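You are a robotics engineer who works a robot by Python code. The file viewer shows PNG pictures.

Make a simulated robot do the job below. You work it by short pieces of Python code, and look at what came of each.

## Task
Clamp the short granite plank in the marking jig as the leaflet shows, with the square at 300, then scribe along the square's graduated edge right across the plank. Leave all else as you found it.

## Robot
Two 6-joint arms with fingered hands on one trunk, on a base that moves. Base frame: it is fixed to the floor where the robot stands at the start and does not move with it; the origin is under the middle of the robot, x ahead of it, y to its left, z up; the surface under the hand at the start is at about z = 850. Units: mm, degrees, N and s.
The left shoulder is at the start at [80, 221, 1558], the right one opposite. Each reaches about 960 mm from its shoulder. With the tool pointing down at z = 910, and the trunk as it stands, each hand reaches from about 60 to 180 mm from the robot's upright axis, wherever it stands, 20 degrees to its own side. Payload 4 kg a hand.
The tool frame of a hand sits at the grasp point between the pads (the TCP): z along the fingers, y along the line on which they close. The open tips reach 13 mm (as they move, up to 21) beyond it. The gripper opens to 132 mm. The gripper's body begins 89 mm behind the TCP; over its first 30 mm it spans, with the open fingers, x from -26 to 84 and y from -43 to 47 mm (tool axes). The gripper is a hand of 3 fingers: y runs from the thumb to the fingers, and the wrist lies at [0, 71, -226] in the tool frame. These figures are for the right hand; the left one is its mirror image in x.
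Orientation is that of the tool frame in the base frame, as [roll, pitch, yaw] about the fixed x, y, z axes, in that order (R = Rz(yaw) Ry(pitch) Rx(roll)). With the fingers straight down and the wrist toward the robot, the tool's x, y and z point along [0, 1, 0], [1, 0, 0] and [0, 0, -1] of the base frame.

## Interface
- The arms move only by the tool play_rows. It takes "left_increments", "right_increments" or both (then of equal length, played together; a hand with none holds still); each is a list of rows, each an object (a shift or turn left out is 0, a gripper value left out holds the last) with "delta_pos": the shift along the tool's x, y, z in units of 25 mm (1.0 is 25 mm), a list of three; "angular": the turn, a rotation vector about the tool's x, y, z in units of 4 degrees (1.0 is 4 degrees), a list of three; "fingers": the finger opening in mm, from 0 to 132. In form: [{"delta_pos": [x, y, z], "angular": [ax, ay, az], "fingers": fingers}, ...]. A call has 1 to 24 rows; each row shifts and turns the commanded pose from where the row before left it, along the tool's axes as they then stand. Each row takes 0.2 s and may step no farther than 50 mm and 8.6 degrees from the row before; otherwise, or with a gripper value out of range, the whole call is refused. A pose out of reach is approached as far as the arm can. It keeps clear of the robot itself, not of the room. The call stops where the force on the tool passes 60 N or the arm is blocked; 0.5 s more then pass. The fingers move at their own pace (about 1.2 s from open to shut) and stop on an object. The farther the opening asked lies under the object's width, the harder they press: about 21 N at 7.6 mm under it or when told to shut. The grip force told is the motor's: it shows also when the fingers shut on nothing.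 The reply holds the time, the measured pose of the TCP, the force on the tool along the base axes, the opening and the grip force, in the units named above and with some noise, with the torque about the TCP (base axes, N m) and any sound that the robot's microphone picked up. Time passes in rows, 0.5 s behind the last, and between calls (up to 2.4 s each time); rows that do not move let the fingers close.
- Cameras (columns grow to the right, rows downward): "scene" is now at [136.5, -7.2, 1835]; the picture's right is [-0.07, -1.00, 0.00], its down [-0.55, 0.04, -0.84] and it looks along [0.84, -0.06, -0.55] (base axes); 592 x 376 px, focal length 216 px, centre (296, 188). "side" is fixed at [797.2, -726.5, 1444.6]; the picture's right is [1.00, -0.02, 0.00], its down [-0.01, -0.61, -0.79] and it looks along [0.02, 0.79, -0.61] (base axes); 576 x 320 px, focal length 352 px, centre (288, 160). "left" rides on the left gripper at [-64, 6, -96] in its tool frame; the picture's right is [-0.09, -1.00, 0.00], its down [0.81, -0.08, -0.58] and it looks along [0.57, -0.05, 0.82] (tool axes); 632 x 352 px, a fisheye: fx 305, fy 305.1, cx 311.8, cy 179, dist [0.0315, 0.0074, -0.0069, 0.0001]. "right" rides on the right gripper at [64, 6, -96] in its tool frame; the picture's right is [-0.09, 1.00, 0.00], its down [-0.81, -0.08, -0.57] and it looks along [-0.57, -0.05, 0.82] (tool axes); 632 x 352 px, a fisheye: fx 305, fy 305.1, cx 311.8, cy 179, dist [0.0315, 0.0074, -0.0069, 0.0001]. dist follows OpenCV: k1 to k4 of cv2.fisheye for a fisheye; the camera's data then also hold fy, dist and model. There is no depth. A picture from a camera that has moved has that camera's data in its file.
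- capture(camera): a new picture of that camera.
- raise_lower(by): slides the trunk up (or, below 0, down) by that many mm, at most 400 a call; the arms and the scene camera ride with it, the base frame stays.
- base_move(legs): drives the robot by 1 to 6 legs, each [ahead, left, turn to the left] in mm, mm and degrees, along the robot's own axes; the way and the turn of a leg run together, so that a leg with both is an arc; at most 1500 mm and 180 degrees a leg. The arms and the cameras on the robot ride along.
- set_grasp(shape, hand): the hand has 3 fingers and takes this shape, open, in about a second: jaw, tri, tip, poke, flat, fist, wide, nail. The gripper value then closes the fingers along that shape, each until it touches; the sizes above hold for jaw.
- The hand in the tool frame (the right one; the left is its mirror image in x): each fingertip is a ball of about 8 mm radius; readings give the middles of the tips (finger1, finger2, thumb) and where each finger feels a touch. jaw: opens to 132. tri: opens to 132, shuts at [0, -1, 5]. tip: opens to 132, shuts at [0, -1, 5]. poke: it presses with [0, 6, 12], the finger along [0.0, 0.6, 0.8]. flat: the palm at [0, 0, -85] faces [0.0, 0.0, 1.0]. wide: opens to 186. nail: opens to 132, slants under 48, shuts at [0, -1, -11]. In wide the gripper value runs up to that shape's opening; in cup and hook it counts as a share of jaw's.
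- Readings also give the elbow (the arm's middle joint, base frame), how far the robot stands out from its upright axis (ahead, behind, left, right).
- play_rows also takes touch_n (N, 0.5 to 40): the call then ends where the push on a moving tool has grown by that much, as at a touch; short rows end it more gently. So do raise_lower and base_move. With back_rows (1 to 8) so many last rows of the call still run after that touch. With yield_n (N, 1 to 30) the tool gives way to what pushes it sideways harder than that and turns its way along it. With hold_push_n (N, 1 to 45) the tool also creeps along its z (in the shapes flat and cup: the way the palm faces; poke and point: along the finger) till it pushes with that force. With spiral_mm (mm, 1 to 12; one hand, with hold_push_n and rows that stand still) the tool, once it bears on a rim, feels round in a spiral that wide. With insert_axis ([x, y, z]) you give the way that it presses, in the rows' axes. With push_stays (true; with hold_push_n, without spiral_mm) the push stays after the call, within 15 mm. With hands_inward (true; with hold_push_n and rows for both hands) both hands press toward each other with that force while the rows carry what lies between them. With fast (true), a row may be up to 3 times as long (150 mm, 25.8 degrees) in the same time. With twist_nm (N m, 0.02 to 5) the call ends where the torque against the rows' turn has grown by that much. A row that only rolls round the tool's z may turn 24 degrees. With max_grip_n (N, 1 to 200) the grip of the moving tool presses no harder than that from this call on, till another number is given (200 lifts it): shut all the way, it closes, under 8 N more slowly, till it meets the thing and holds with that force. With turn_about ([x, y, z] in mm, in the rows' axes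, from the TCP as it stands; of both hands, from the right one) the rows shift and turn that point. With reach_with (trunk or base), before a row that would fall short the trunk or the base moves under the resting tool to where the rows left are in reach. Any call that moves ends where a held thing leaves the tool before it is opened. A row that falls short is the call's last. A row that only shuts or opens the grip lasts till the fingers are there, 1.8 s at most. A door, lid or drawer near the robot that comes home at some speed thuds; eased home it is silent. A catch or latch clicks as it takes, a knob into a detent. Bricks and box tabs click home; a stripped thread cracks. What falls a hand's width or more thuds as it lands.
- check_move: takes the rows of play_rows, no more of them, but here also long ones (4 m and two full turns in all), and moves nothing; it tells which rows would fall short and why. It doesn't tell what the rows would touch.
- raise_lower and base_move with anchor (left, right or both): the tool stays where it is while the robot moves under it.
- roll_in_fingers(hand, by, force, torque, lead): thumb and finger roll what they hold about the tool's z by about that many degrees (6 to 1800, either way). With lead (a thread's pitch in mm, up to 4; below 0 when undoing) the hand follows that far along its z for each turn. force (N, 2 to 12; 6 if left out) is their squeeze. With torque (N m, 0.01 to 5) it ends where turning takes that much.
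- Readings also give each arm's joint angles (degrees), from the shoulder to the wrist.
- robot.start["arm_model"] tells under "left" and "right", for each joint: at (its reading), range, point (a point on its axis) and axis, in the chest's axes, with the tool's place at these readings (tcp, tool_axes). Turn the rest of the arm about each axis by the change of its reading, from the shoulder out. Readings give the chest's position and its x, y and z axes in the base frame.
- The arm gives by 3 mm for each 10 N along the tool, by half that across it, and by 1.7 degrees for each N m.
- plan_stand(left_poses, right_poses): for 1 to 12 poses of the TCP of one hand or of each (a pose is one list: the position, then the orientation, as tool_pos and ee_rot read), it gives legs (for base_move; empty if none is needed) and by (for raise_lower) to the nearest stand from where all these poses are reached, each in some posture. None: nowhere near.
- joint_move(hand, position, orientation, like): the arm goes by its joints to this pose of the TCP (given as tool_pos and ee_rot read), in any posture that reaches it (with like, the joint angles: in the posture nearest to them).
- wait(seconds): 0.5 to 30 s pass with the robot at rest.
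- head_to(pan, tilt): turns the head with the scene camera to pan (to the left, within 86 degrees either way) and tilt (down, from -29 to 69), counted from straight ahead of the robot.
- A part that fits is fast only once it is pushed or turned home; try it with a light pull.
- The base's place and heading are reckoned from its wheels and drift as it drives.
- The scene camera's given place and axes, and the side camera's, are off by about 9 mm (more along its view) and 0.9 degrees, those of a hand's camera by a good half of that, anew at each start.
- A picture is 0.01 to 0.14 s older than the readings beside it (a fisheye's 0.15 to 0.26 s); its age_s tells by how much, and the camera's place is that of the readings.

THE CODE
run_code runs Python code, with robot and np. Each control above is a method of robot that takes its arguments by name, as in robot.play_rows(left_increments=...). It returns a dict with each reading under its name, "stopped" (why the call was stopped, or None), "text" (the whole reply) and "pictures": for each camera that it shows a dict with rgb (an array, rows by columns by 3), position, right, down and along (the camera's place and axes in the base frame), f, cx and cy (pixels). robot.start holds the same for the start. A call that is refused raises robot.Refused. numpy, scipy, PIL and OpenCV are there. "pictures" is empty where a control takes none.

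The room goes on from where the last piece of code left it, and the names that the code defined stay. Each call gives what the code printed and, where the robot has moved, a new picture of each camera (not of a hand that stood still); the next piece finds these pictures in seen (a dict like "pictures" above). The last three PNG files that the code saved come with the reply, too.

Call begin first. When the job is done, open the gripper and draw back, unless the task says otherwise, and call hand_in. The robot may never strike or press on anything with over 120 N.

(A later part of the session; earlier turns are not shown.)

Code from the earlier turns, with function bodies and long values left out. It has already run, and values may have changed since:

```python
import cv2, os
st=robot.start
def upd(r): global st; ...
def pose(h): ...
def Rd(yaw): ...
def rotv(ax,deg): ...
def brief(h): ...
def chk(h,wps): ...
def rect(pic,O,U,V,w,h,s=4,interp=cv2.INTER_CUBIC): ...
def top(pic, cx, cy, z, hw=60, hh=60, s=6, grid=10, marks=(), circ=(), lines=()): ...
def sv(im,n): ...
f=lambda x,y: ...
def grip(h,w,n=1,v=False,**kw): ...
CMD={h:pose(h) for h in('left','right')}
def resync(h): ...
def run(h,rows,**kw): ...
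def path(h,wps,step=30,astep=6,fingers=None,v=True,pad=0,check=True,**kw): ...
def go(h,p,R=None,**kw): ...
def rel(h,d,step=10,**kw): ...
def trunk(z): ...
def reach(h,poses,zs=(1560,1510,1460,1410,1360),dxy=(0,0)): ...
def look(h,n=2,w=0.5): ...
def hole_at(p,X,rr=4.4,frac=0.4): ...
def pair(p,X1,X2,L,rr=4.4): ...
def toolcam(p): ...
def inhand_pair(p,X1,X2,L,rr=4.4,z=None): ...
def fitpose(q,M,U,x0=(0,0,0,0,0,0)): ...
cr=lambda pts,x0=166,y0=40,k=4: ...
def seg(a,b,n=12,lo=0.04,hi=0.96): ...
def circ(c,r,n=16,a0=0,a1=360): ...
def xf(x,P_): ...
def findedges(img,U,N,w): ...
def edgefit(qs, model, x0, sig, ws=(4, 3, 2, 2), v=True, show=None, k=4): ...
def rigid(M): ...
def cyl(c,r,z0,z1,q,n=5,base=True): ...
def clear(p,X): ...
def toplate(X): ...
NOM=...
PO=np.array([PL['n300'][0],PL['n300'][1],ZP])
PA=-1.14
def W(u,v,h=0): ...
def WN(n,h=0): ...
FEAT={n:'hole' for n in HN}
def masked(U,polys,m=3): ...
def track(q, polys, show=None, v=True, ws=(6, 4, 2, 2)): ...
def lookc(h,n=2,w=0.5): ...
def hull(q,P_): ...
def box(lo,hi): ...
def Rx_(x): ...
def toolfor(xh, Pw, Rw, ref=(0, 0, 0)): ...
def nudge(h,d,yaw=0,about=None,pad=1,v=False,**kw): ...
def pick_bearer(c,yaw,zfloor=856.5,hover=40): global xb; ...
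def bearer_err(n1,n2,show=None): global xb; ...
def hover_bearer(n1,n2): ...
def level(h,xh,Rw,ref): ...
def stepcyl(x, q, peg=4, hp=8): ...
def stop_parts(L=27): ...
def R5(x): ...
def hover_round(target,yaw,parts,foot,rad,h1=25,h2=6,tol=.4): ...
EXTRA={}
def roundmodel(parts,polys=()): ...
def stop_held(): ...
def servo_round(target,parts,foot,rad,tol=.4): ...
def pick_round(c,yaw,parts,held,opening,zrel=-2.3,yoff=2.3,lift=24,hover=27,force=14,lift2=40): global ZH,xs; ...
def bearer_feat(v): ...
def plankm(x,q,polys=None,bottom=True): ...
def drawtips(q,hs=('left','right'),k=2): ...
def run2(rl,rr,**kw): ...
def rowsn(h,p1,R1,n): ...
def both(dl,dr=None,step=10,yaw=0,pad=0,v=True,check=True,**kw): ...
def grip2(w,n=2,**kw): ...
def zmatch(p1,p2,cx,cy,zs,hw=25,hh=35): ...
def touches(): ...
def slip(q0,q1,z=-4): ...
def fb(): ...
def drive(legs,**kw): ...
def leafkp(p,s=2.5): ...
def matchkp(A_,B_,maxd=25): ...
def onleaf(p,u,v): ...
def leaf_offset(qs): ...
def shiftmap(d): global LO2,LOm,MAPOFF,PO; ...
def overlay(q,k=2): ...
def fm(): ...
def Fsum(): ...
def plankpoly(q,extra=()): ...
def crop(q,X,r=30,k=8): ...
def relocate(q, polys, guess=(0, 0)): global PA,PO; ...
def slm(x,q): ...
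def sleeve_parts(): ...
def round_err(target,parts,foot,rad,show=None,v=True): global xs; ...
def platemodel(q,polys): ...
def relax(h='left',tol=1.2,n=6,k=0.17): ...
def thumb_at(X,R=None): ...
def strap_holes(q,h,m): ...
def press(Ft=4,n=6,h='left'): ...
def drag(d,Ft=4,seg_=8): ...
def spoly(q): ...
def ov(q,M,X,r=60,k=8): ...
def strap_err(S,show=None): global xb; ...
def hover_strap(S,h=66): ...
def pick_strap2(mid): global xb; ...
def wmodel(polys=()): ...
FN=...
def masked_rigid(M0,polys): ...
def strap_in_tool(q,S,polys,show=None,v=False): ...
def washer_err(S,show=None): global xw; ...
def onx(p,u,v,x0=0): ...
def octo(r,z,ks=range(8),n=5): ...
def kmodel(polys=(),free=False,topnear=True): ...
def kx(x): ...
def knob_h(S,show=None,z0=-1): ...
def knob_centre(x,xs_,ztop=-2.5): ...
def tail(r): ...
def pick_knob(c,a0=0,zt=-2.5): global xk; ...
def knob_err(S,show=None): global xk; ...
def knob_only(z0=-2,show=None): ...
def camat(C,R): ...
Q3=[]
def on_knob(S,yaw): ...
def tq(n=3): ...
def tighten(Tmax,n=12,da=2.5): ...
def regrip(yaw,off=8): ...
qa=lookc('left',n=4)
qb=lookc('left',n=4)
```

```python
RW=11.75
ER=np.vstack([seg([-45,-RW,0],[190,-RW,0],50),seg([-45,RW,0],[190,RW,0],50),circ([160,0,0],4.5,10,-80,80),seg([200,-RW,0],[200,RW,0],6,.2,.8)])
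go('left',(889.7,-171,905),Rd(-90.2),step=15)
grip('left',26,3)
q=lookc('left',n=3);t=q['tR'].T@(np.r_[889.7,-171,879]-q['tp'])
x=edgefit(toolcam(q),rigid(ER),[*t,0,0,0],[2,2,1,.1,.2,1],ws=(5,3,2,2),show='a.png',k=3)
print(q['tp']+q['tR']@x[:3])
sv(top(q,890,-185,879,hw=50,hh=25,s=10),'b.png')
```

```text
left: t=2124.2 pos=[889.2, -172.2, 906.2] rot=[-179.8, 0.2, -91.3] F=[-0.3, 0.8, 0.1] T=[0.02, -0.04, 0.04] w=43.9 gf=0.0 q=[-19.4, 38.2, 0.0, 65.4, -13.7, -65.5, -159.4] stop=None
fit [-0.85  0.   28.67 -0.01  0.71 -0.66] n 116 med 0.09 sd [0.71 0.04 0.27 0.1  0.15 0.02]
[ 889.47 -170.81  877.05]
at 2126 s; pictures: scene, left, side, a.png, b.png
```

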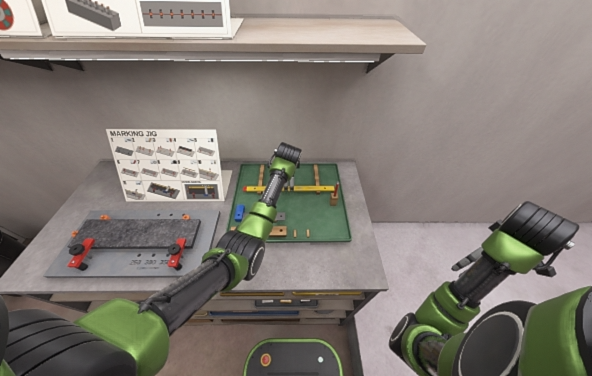

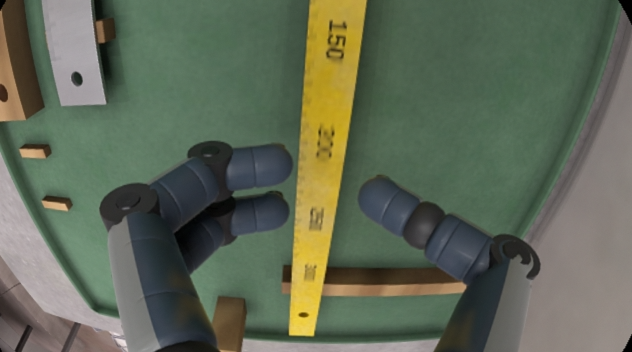

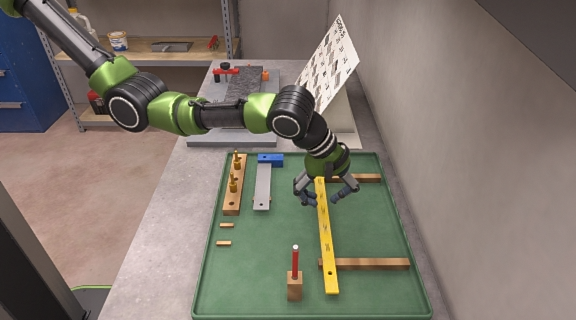

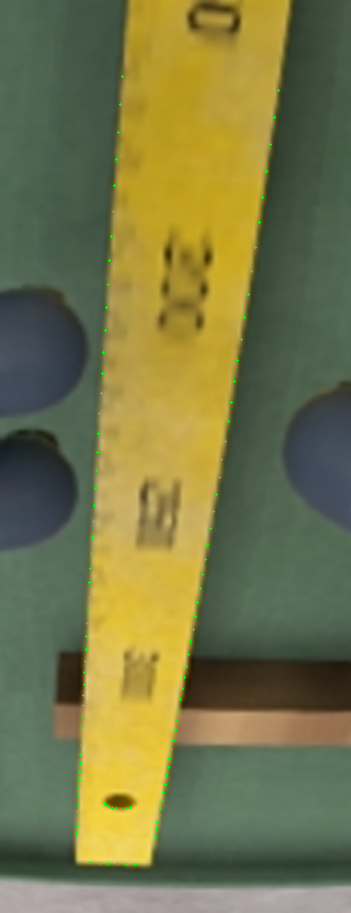

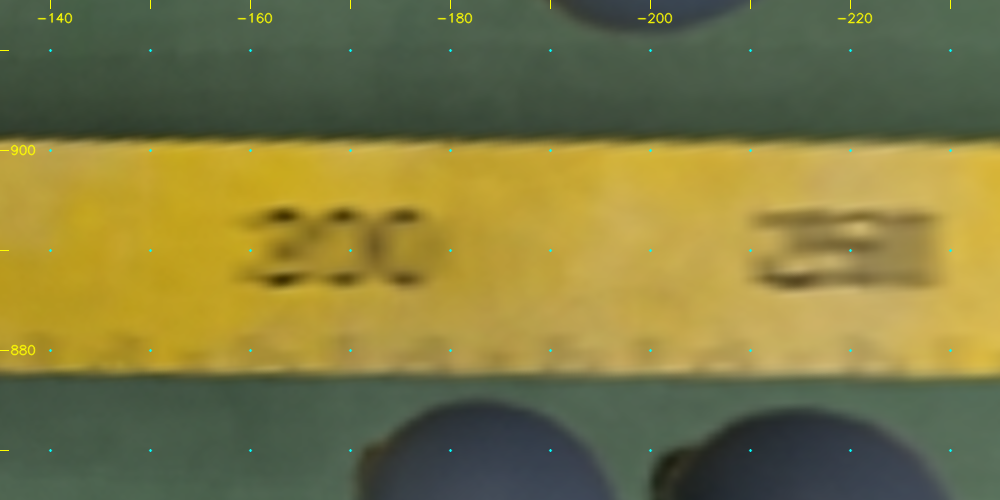

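```python
upd(robot.wait(seconds=.5));CMD['left']=(q['tp'].copy(),pose('left')[1])
nudge('left',[0,0,0],.66)
grip('left',18,3)
rel('left',[0,0,-22],step=4,v=False,pad=1)
def rule_fit(x0,polys=(),show=None,n=3,sig=[2,2,1,.1,.5,1]):
    q=lookc('left',n=n);x=edgefit(toolcam(q),masked_rigid(ER,list(polys) if len(polys) else [np.zeros((3,2),np.float32)]),x0,sig,ws=(5,3,2,2),show=show,k=3);return x,q
x,q=rule_fit([0,0,6,0,.5,0])
nudge('left',CMD['left'][1]@np.array([0,x[1]+.3,0]),-x[5])
r=rel('left',[0,0,-15],step=1,touch_n=2.5)
x,q=rule_fit([x[0],0,-4,0,.5,0],FN);print(st['left_mean force'],st.get('left_touch'),st['left_fingertips'])
sv(crop(toolcam(q),[0,0,-3],60,8),'a.png')
```

```text
fit [-0.22  0.2   5.37  0.    0.69  0.34] n 107 med 0.07 sd [0.78 0.04 0.23 0.1  0.16 0.03]
left: t=2134.0 pos=[888.9, -174.5, 874.8] rot=[-179.9, 0.3, -90.3] F=[0.0, 0.9, 0.6] T=[-0.03, 0.0, 0.0] w=18.2 gf=0.1 q=[-19.5, 37.9, 0.0, 60.5, -15.1, -60.9, -156.8] stop=stopped in row 12 (left hand): the force on the tool changed by as much as was asked; the commanded pose now lies on the row's line, as far along as the tool got
fit [-0.24  0.06 -4.59  0.    0.58  0.31] n 71 med 0.06 sd [2.   0.04 0.22 0.1  0.16 0.03]
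[0.04, 0.02, 0.77] [None, [11.7, 11.3, -5.8], [0.2, -12.1, -5.4]] [[-12.6, 17.0, -10.2], [12.6, 17.1, -11.9], [-0.1, -17.9, -12.2]]
at 2135 s; pictures: scene, left, side, a.png
```

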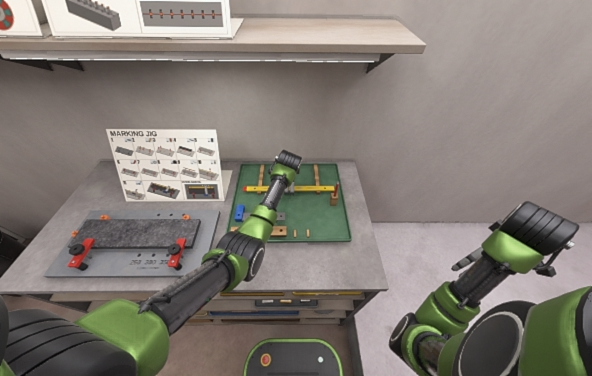

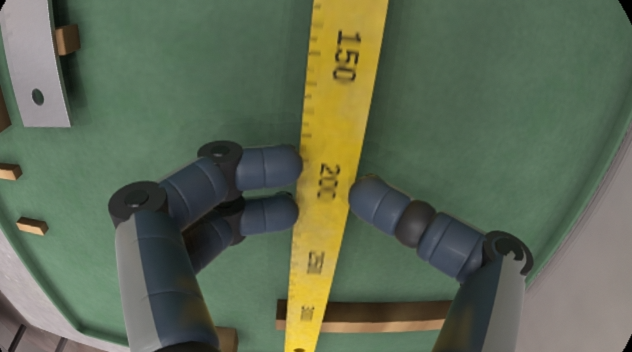

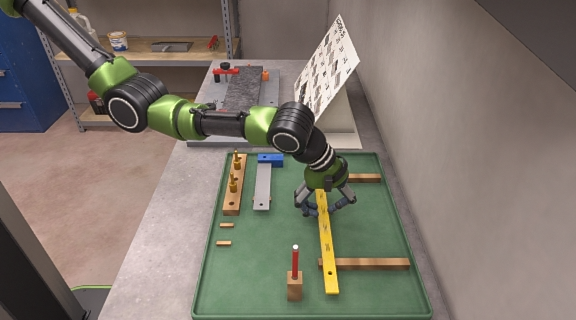

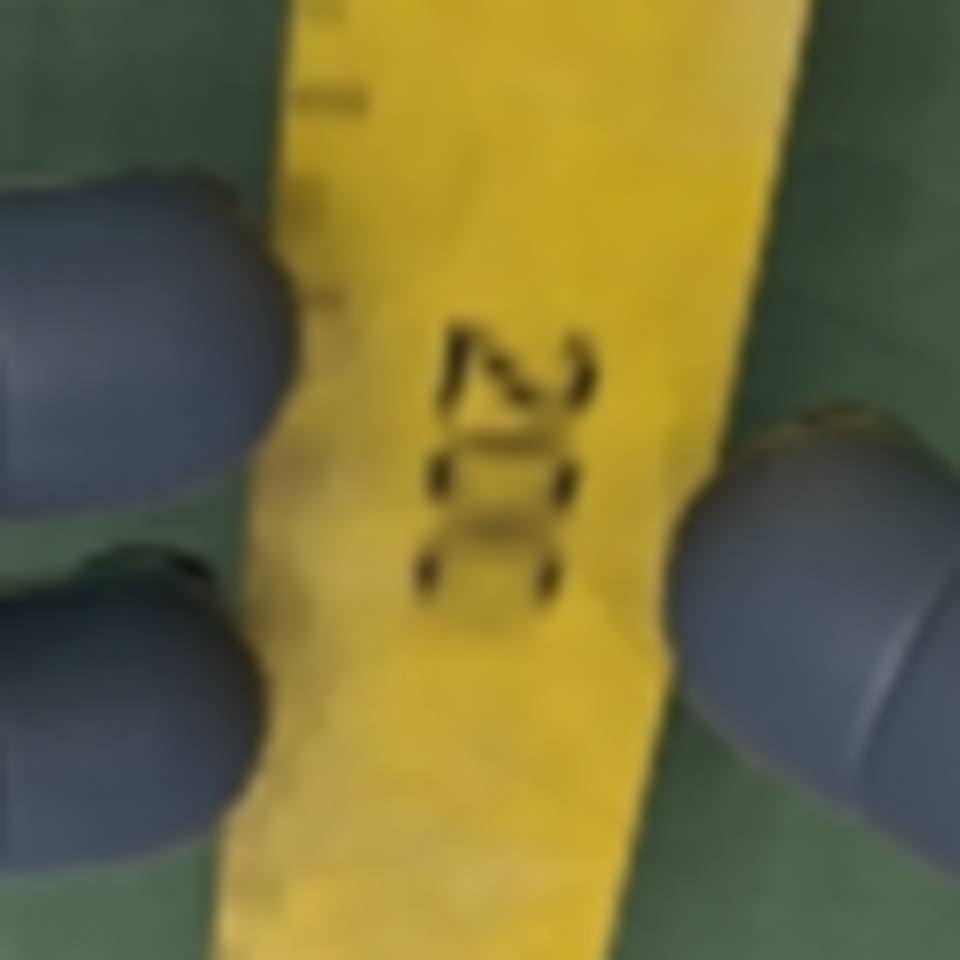

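```python
grip('left',0,4,v=True,max_grip_n=10);print(st.get('left_touch'))
upd(robot.wait(seconds=1));print(st['left_mean force'],st.get('left_touch'),st['left_grip_force'],st['left_grip_width'])
x,q=rule_fit(x,FN);a=crop(toolcam(q),[0,0,-3],60,6)
r=rel('left',[0,0,6],step=1.2)
upd(robot.wait(seconds=1.5));print(st['left_mean force'],st.get('left_touch'),st['left_grip_force'],st['left_grip_width'])
x,q=rule_fit(x,FN,sig=[2,2,1,3,2,1]);sv(np.hstack([a,crop(toolcam(q),[0,0,-3],60,6)]),'a.png')
```

```text
left: t=2136.0 pos=[889.7, -172.8, 874.0] rot=[-179.7, 0.3, -90.8] F=[-0.7, -0.5, 3.5] T=[-0.01, -0.01, -0.01] w=15.7 gf=9.6 q=[-19.5, 37.9, 0.0, 60.6, -14.8, -60.7, -157.4] stop=None [[-11.8, 15.7, -11.4], [12.4, 16.0, -11.5], [0.2, -15.5, -12.6]]
[[-11.9, 10.0, -4.1], [11.6, 9.9, -4.0], [0.2, -12.7, -4.3]]
[-0.64, -0.11, 3.34] [[-11.4, 10.1, -3.8], [11.0, 9.2, -4.5], [0.2, -13.8, -3.5]] 9.9 15.8
fit [-0.21 -0.66 -3.69 -0.    0.56 -0.02] n 72 med 0.07 sd [2.   0.05 0.24 0.1  0.17 0.03]
left: t=2139.6 pos=[890.1, -172.2, 880.8] rot=[-179.9, 0.3, -90.8] F=[0.0, -0.1, -1.6] T=[-0.01, -0.01, 0.0] w=14.3 gf=10.1 q=[-19.4, 37.7, 0.0, 61.8, -14.6, -61.8, -157.7] stop=None
[-0.05, 0.02, -1.37] [[-11.5, 10.4, -4.0], [11.0, 10.1, -3.8], [0.5, -12.9, -3.0]] 10.1 14.3
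fit [-0.2  -1.24 -3.36 -0.78  0.57 -0.01] n 72 med 0.07 sd [2.   0.05 0.68 2.52 0.18 0.04]
at 2142 s; pictures: scene, left, side, a.png
```

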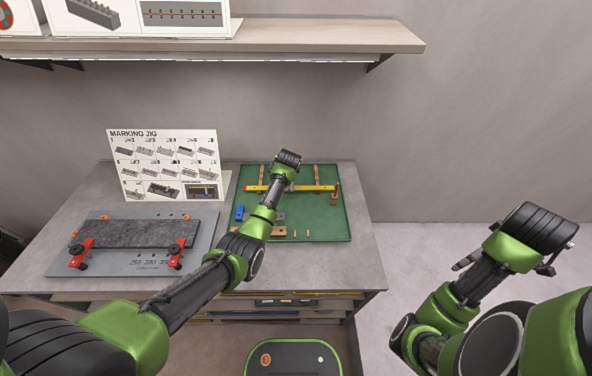

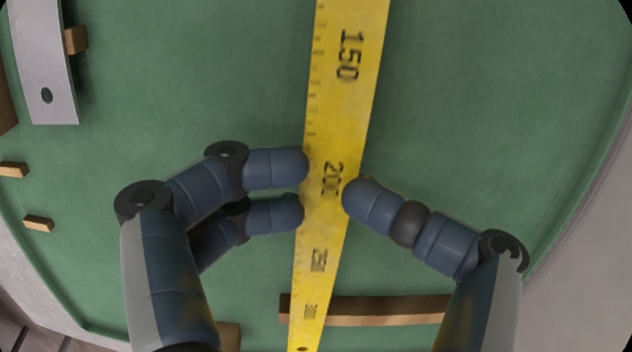

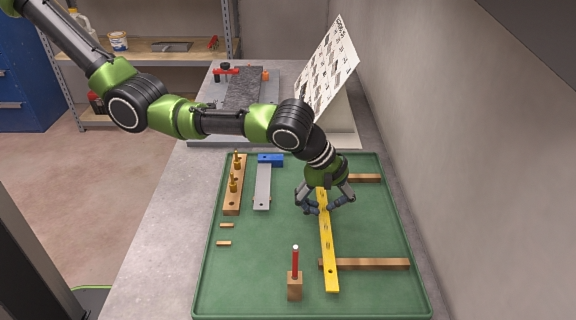

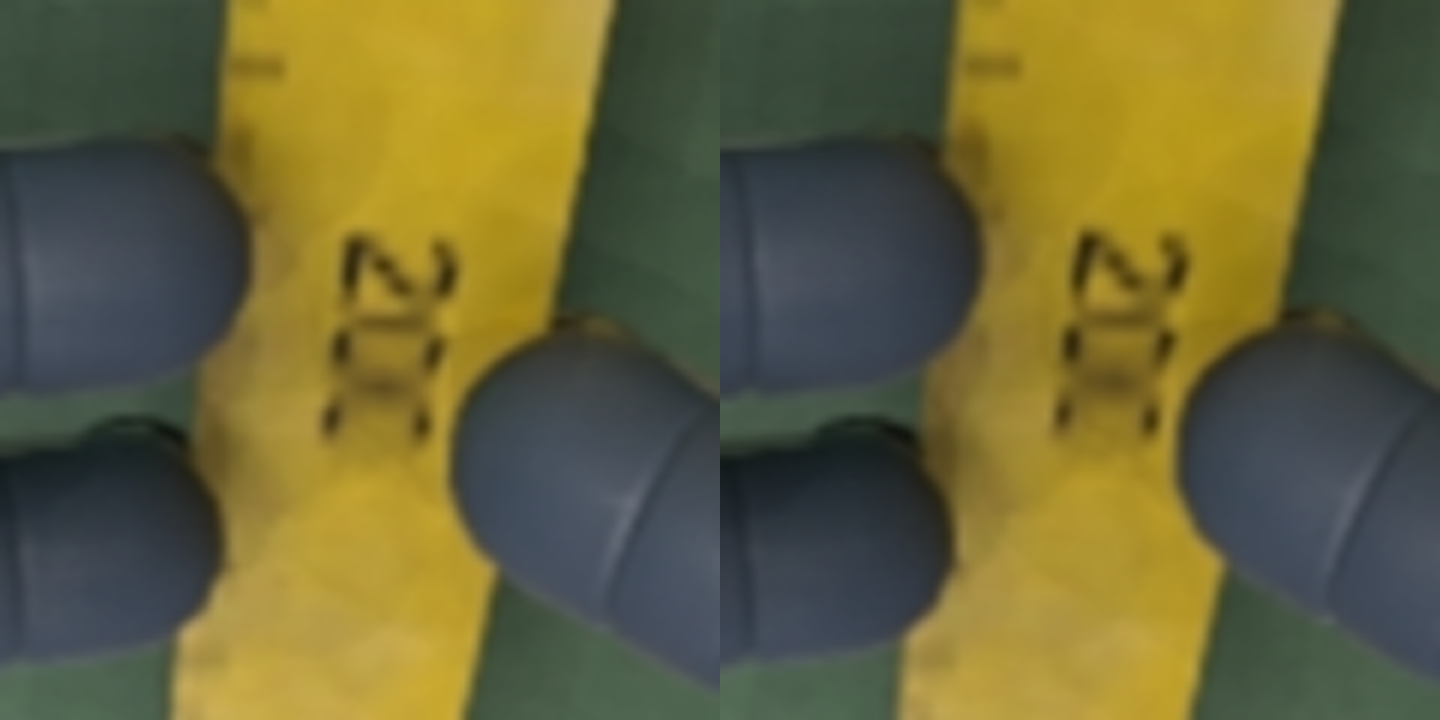

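```python
x,q=rule_fit(x,FN,sig=[2,2,2,.1,2,1],n=5)
upd(robot.wait(seconds=15));print(st['left_mean force'],st['left_grip_width'])
x,q=rule_fit(x,FN,sig=[2,2,2,.1,2,1],n=5)
p,R=CMD['left']
path('left',[(p+[0,0,15],None),(p,None),(p+[12,0,5],None),(p+[0,12,5],None),(p+[0,0,5],R@rotv([0,0,1],3)),(p,R)],step=15,v=False)
upd(robot.wait(seconds=1));print(st['left_mean force'],st['left_grip_width'],st.get('left_touch'))
x,q=rule_fit(x,FN,sig=[2,2,2,.1,2,1],n=5,show='a.png')
```

```text
fit [-0.2  -1.25 -3.34 -0.78  0.59 -0.01] n 72 med 0.07 sd [2.   0.05 0.24 0.1  0.18 0.03]
[-0.04, -0.04, -1.45] 14.4
fit [-0.77 -1.15 -3.05 -0.78  0.46 -0.  ] n 77 med 0.06 sd [1.03 0.04 0.23 0.1  0.16 0.03]
[-0.12, 0.16, -1.61] 14.3 [[-11.5, 9.3, -4.5], [11.2, 9.8, -5.1], [-0.4, -12.6, -2.8]]
fit [-0.94 -1.2  -3.   -0.78  0.54 -0.  ] n 78 med 0.09 sd [1.06 0.04 0.23 0.1  0.16 0.03]
at 2161 s; pictures: scene, side, a.png
```

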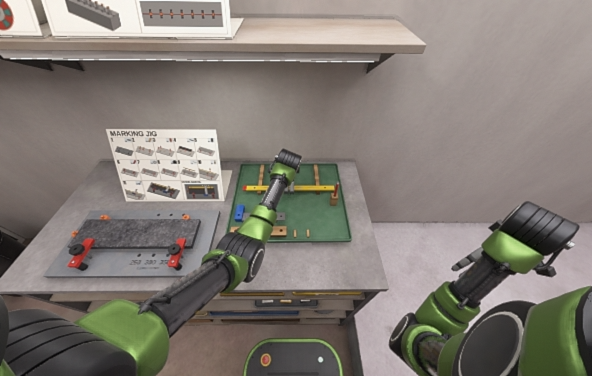

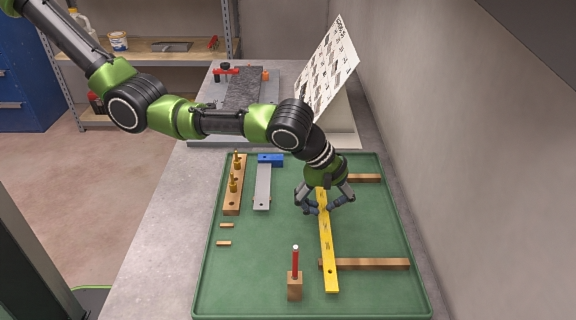

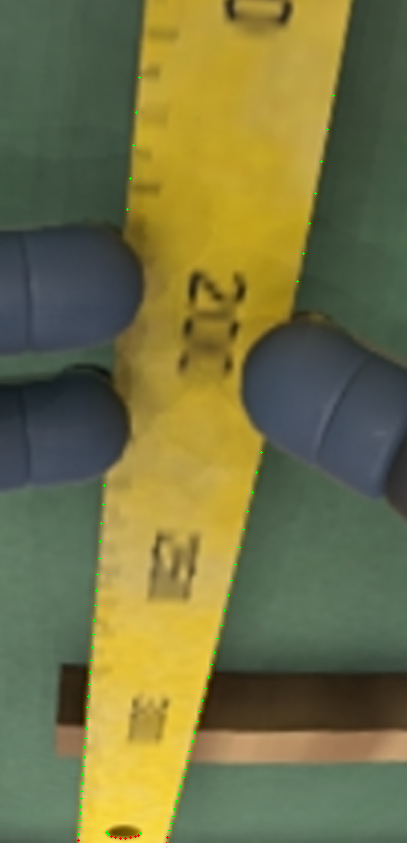

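```python
def rimg(q,x0,x1,z=-3.2):return rect(toolcam(q),[x0,-10,z],[1,0,0],[0,1,0],x1-x0,18,4).astype(np.float32).mean(2)
def rshift(qa,qb):
    out=[]
    for x0,x1 in((-62,-35),(-15,15),(35,65),(85,115)):
        A,B=rimg(qa,x0,x1),rimg(qb,x0,x1);Wm=np.eye(2,3,dtype=np.float32)
        try:cc,Wm=cv2.findTransformECC(A,B,Wm,cv2.MOTION_TRANSLATION,(3,100,1e-6),None,5);out.append(Wm[:,2]/4)
        except Exception as e:out.append([np.nan]*2)
    print(np.round(out,2).tolist())
qa=lookc('left',n=8);upd(robot.wait(seconds=30));qb=lookc('left',n=8);rshift(qa,qb);print(st['left_mean force'],st['left_grip_width'],st.get('left_touch'))
```

```text
[[-0.029999999329447746, 0.550000011920929], [0.029999999329447746, 0.5600000023841858], [0.23000000417232513, 0.6200000047683716], [0.44999998807907104, 0.6399999856948853]]
[-0.29, 0.36, -1.41] 14.8 [[-11.9, 10.2, -3.0], [10.8, 9.6, -4.2], [-0.5, -13.4, -2.2]]
at 2192 s; pictures: scene, side
```

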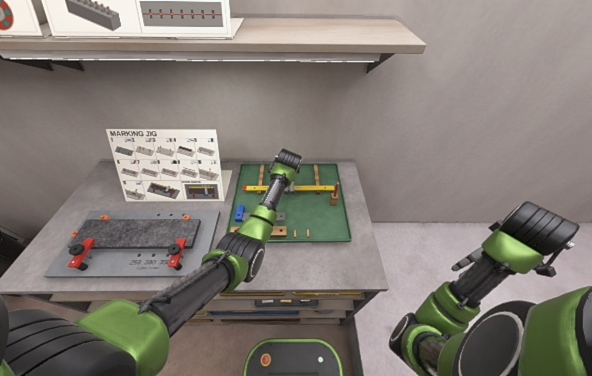

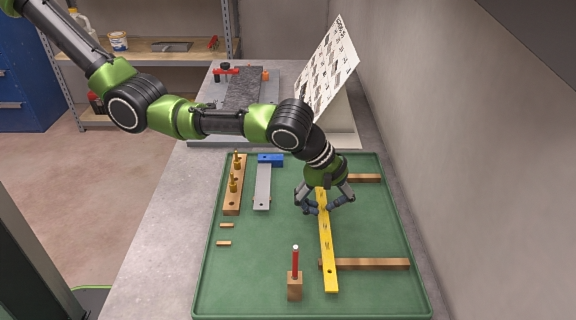

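```python
r=rel('left',[0,0,-10],step=1,touch_n=2.5);assert r['stopped']
grip('left',34,4)
x,q=rule_fit([0,0,-3.5,0,.5,0])
nudge('left',CMD['left'][1]@np.array([-2,x[1]+.3,0]),-x[5])
r=rel('left',[0,0,-(x[2]+13)],step=2,touch_n=3,pad=1);assert not r['stopped']
x,q=rule_fit([0,0,-13,0,.5,0])
if abs(x[2]+13)>.7:nudge('left',[0,0,-(x[2]+13)])
grip('left',0,4,v=True,max_grip_n=14);print(st.get('left_touch'))
r=rel('left',[0,0,8],step=1.5)
upd(robot.wait(seconds=2));print(st['left_mean force'],st.get('left_touch'),st['left_grip_force'],st['left_grip_width'])
x,q=rule_fit([0,0,-13,0,.5,0],FN,sig=[2,2,2,3,2,1],show='a.png')
```

```text
left: t=2194.2 pos=[888.2, -172.8, 874.8] rot=[-179.8, 0.3, -90.8] F=[-0.1, -0.8, -0.9] T=[0.0, 0.02, 0.03] w=14.7 gf=9.9 q=[-19.5, 37.6, 0.0, 61.3, -14.8, -61.2, -157.4] stop=stopped in row 8 (left hand): the force on the tool changed by as much as was asked; the commanded pose now lies on the row's line, as far along as the tool got
fit [ 0.02 -0.63 -2.85 -0.    0.59  0.03] n 90 med 0.07 sd [2.   0.03 0.18 0.1  0.15 0.03]
left: t=2198.6 pos=[889.9, -171.3, 866.4] rot=[-179.8, 0.3, -90.8] F=[1.3, -0.2, -0.8] T=[-0.02, 0.01, -0.01] w=34.1 gf=0.0 q=[-19.2, 37.8, 0.0, 59.5, -14.9, -59.5, -157.2] stop=None
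fit [  0.01   1.03 -12.64  -0.     0.6    0.03] n 80 med 0.07 sd [2.   0.03 0.16 0.1  0.16 0.03]
left: t=2200.9 pos=[889.8, -171.3, 865.9] rot=[-179.8, 0.3, -90.8] F=[-0.2, 1.1, 1.3] T=[0.0, 0.02, 0.01] w=19.3 gf=14.0 q=[-19.3, 37.7, 0.0, 59.4, -14.9, -59.4, -157.2] stop=None [[-11.3, 18.0, -10.7], [12.3, 17.4, -11.5], [0.3, -17.3, -12.5]]
[[-12.7, 11.4, -11.7], [12.4, 12.2, -11.0], [0.0, -11.3, -12.6]]
left: t=2202.5 pos=[889.2, -171.6, 873.8] rot=[-179.8, 0.3, -90.8] F=[0.4, -1.0, -0.8] T=[0.03, -0.04, -0.01] w=18.8 gf=14.3 q=[-19.3, 37.6, 0.0, 61.1, -14.7, -60.9, -157.6] stop=None
[-0.04, 0.09, -1.49] [[-12.4, 11.7, -10.7], [11.9, 11.4, -11.3], [-0.3, -11.0, -12.5]] 14.6 18.8
fit [ -0.     0.8  -13.3    0.13   0.57   0.02] n 63 med 0.07 sd [2.   0.04 0.61 2.88 0.18 0.04]
at 2205 s; pictures: scene, left, side, a.png
```

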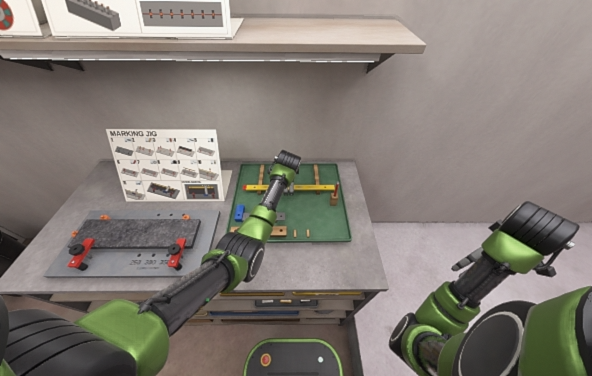

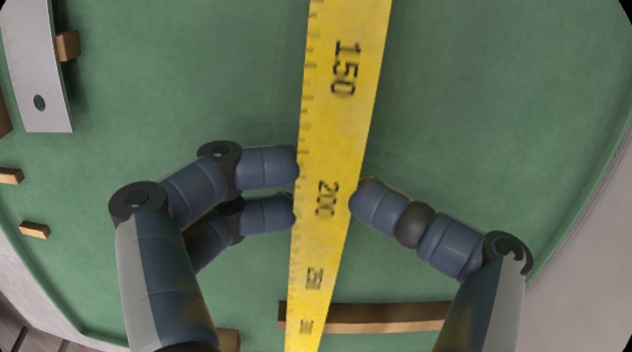

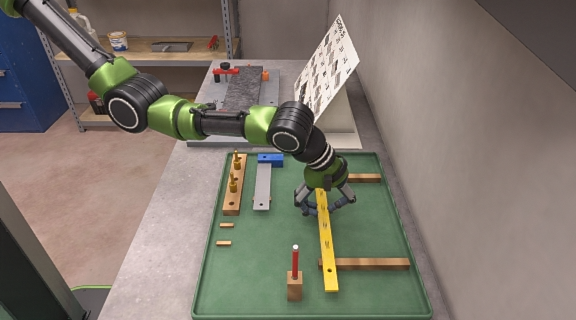

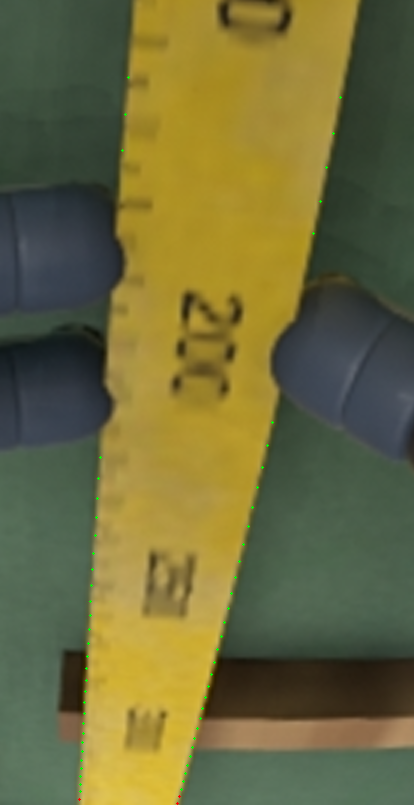

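```python
rel('left',[0,0,15],step=4,v=False)
trunk(1485)
wps=[((860,-172,1012),Rd(-86)),((745,-140,1012),Rd(-84))]
print(chk('left',wps)[:600])
path('left',wps,step=12,astep=2)
r=upd(robot.head_to(pan=60,tilt=62));s1=robot.capture(camera='scene')['pictures']['scene']
r=upd(robot.head_to(pan=0,tilt=50))
sv(cv2.resize(s1['rgb'],None,fx=2,fy=2,interpolation=cv2.INTER_CUBIC),'a.png')
x,q=rule_fit([0,0,-13,0,.5,0],FN,sig=[2,2,2,3,2,1]);print(st['stands out'])
```

```text
trunk [169.1, -179.0, 1483.4] None
every row is in reach
left fingertips at the last pose, as now bent (base frame): [[727.0, -131.0, 1025.0], [730.0, -154.0, 1025.0], [763.0, -139.0, 1025.0]]
left: t=2211.5 pos=[747.5, -142.8, 1012.9] rot=[-179.9, -0.1, -83.9] F=[0.7, 0.3, -2.0] T=[-0.03, 0.01, 0.0] w=18.9 gf=14.1 q=[-22.8, 15.6, 0.0, 99.2, -19.1, -79.3, -152.2] stop=None
fit [ -0.     0.57 -13.08   0.05   0.05   0.34] n 65 med 0.06 sd [2.   0.04 0.64 2.86 0.17 0.03]
[656.0, 290.0, 313.0, 577.0]
at 2215 s; pictures: scene, right, left, side, a.png
```

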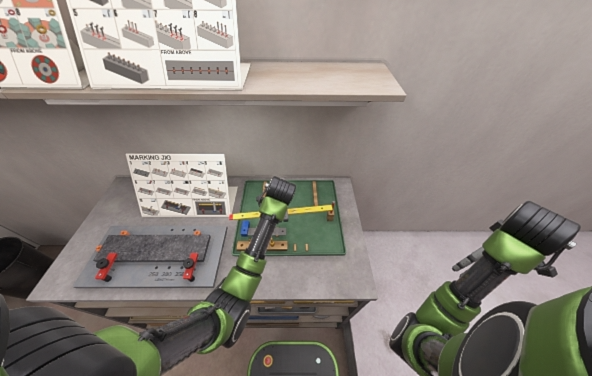

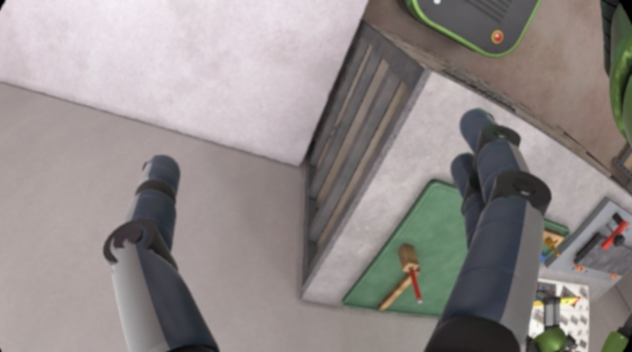

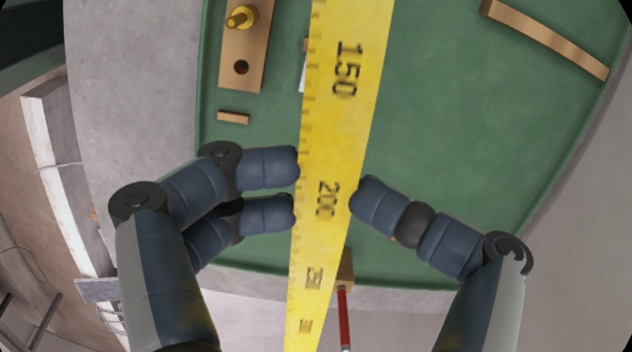

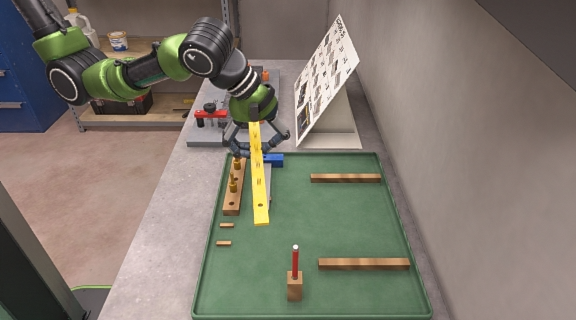

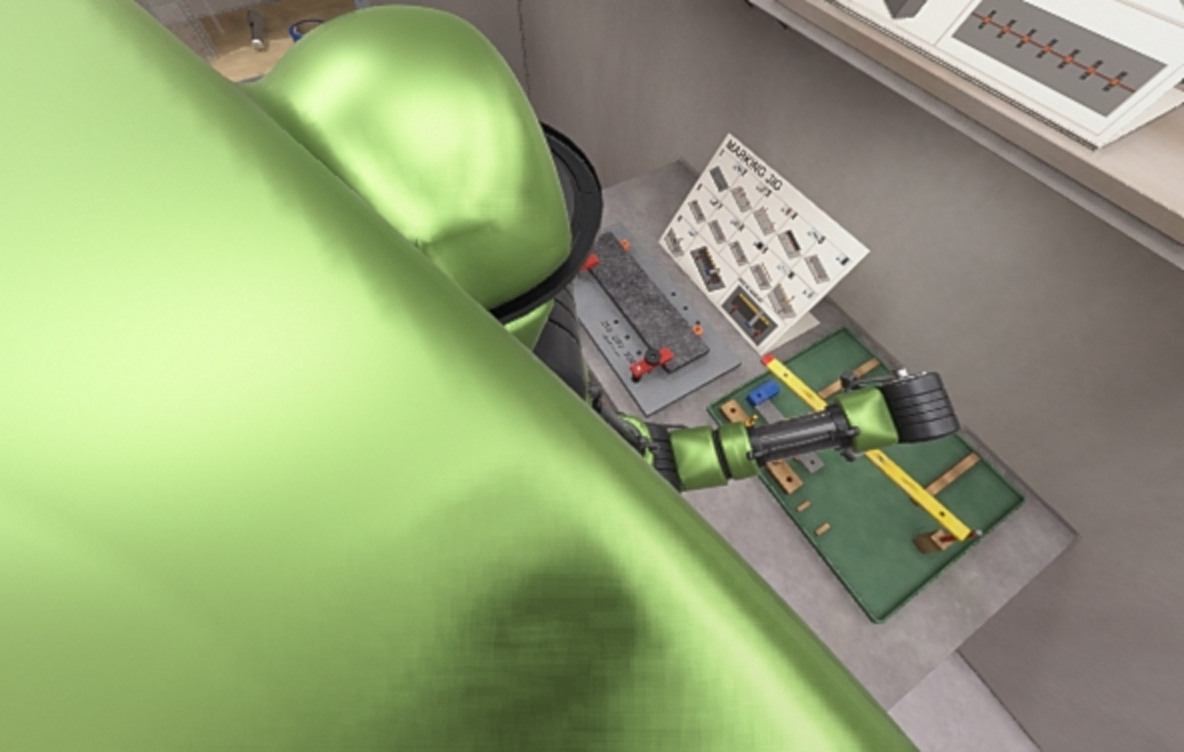

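```python
drive([[-8,525,0]])
print(brief('left'))
q=lookc('left',n=3);x=edgefit(toolcam(q),masked_rigid(ER,FN),x,[2,2,2,3,2,1],ws=(5,3,2,2))
def rpoly(q,x):return hull(toolcam(q),xf(x,np.array([[a,b,0] for a in np.linspace(-70,200,28) for b in(-12.5,12.5)])))
sv(top(q,690,330,PO[2],hw=170,hh=140,s=3,grid=20,marks=[WN(n) for n in NOM]),'a.png')
```

```text
base [171.1, 347.8, -1.2] None
left: t=2219.1 pos=[750.8, 383.3, 1014.8] rot=[-179.9, -0.1, -83.9] F=[0.4, 0.9, -2.7] T=[-0.03, 0.01, -0.01] w=19.3 gf=13.5 q=[-22.9, 15.6, 0.0, 99.1, -19.1, -79.3, -152.2] stop=None
fit [ -0.     0.54 -12.83  -0.08   0.29   0.38] n 64 med 0.06 sd [2.   0.05 0.65 2.86 0.18 0.04]
at 2220 s; pictures: scene, right, left, side, a.png
```

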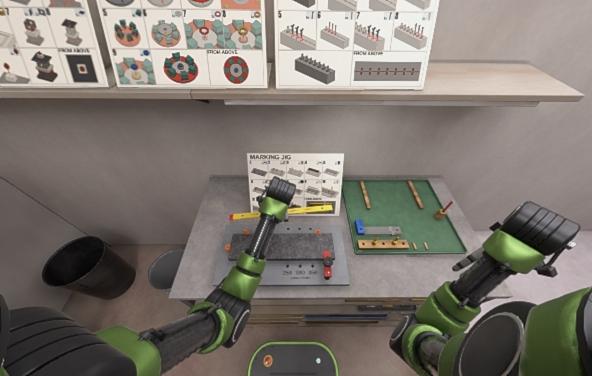

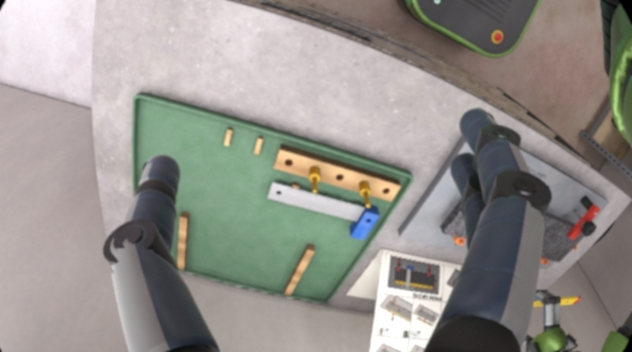

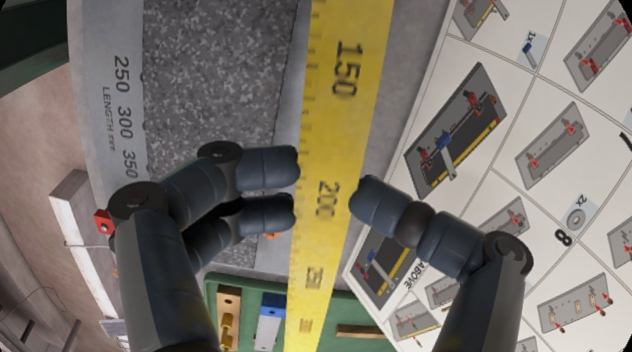

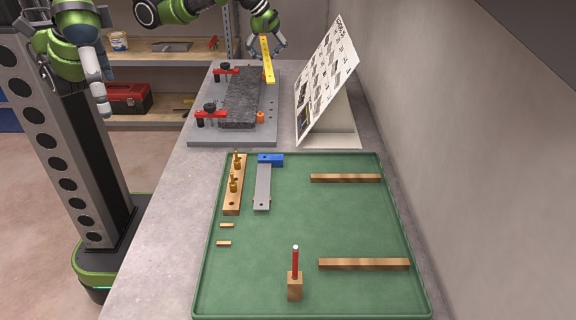

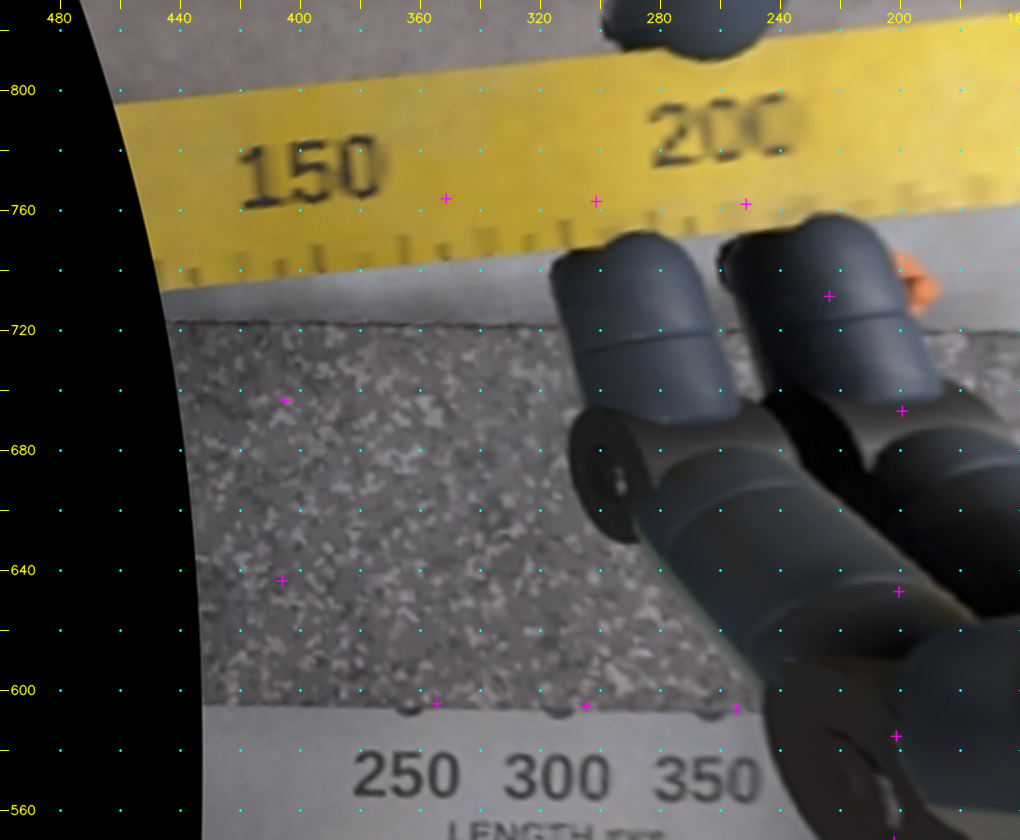

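```python
shiftmap((0,9)); FEAT.pop('studL',None); FEAT.pop('studR',None); EXTRA0=dict(EXTRA); EXTRA.clear()
reach('left',[(W(106,83,36),Rd(-91)),(W(138,83,36),Rd(-91)),(W(106,83,100),Rd(-91))],zs=(1480,1440,1400))
go('left',W(106,83,150),Rd(-89),step=10,astep=2)
trunk(1420)
go('left',W(106,83,60),Rd(PA-90),step=6,astep=2)
q=lookc('left',n=3);x=edgefit(toolcam(q),masked_rigid(ER,FN),x,[2,2,2,3,2,1],ws=(5,3,2,2))
sv(top(q,720,320,PO[2],hw=130,hh=90,s=4,grid=20,marks=[WN(n) for n in NOM]),'b.png')
```

```text
1480  [94 -63 -154] [89 -62 -155] [103 -73 -157]
1440  [100 -70 -156] [94 -68 -157] [108 -80 -159]
1400  [105 -76 -158] [100 -74 -159] [112 -86 -160]
left: t=2221.6 pos=[703.2, 395.2, 1023.2] rot=[179.8, 0.1, -89.0] F=[-0.4, -0.4, -1.6] T=[-0.02, 0.0, 0.03] w=18.9 gf=13.7 q=[-23.4, 8.6, 0.0, 110.0, -16.3, -81.8, -157.5] stop=None
trunk [172.6, 347.6, 1419.7] None
left: t=2224.6 pos=[703.4, 394.8, 929.7] rot=[179.5, -0.1, -91.0] F=[0.3, -0.6, -1.6] T=[-0.01, -0.01, 0.02] w=18.9 gf=14.2 q=[-23.0, 7.3, 0.0, 106.7, -14.9, -77.1, -158.2] stop=None
fit [ -0.01   0.91 -13.24   0.09   1.39   0.25] n 61 med 0.13 sd [2.   0.04 0.62 2.88 0.21 0.05]
at 2225 s; pictures: scene, right, left, side, b.png
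```

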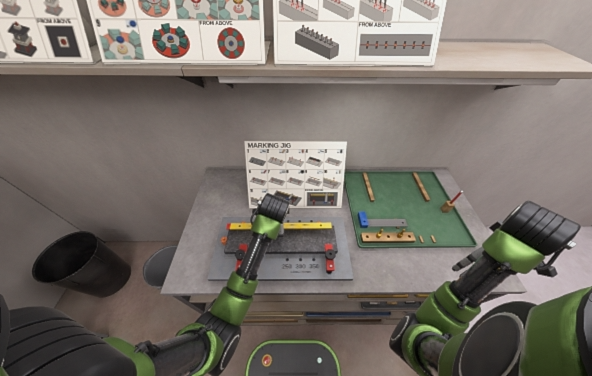

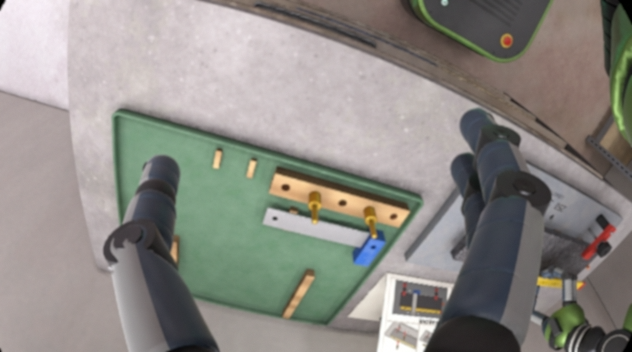

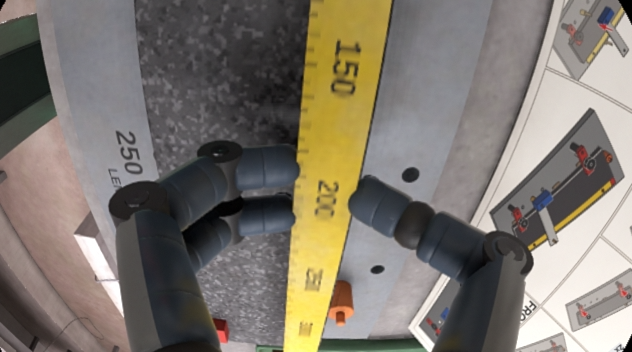

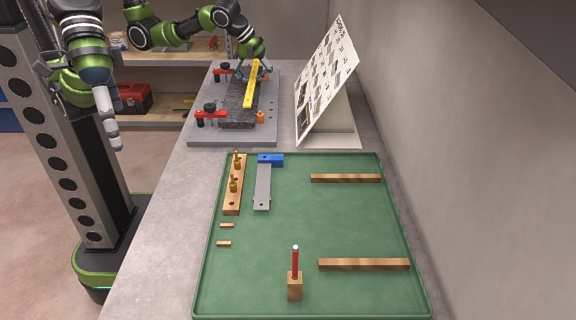

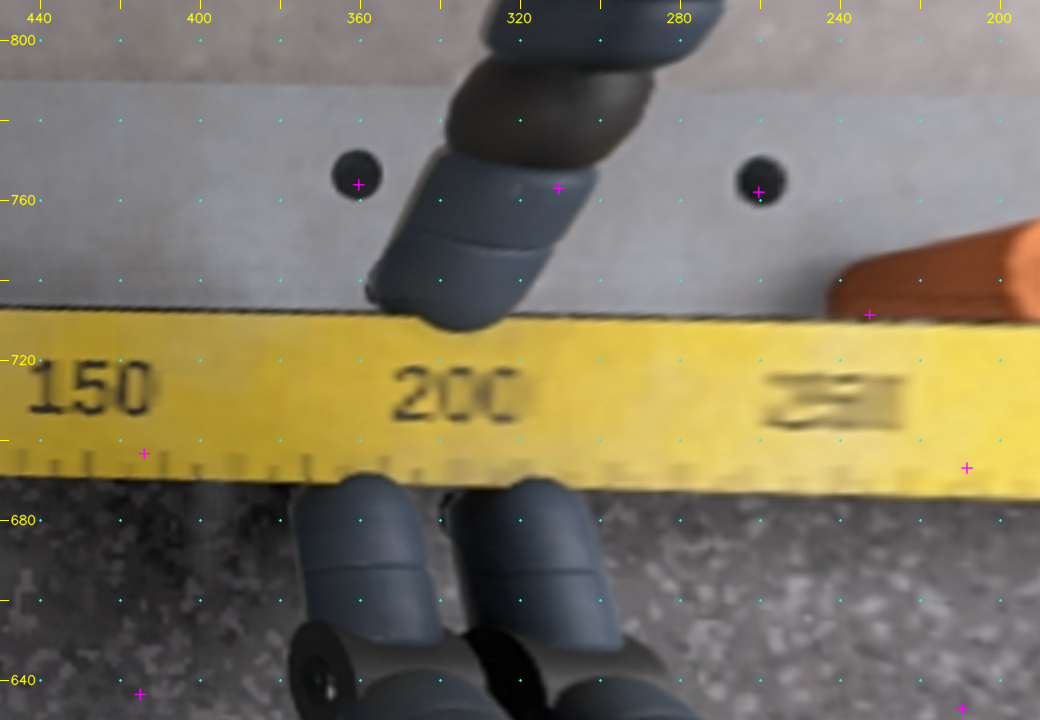

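```python
shiftmap((2.6,0))
go('left',W(104,83,40),Rd(PA-90+.25),step=4,v=False)
r=rel('left',[0,0,-12],step=1,touch_n=2.5);assert r['stopped']
x,q=rule_fit(x,FN,sig=[2,2,2,3,2,1]);print(st['left_mean force'])
grip('left',26,4,max_grip_n=6);grip('left',30,2)
x,q=rule_fit([0,0,-9,0,.5,0])
rel('left',[0,0,45],step=5,v=False)
q=lookc('left',n=4);sv(top(q,720,300,PO[2]+41.5,hw=130,hh=60,s=5,grid=20),'a.png')
```

```text
left: t=2229.1 pos=[704.0, 394.0, 905.3] rot=[179.7, -0.1, -91.0] F=[-0.1, -0.8, 0.0] T=[0.03, 0.01, 0.04] w=19.6 gf=14.0 q=[-22.9, 6.4, 0.0, 103.7, -15.1, -73.1, -157.2] stop=stopped in row 7 (left hand): the force on the tool changed by as much as was asked; the commanded pose now lies on the row's line, as far along as the tool got
fit [ -0.01   0.86 -13.77   0.33  -0.58   0.43] n 65 med 0.08 sd [2.   0.05 0.62 2.9  0.17 0.04]
[0.0, -0.15, -0.24]
fit [ 0.01  0.86 -6.42 -0.    0.17  0.25] n 87 med 0.07 sd [2.   0.03 0.17 0.1  0.16 0.03]
at 2235 s; pictures: scene, left, side, a.png
```

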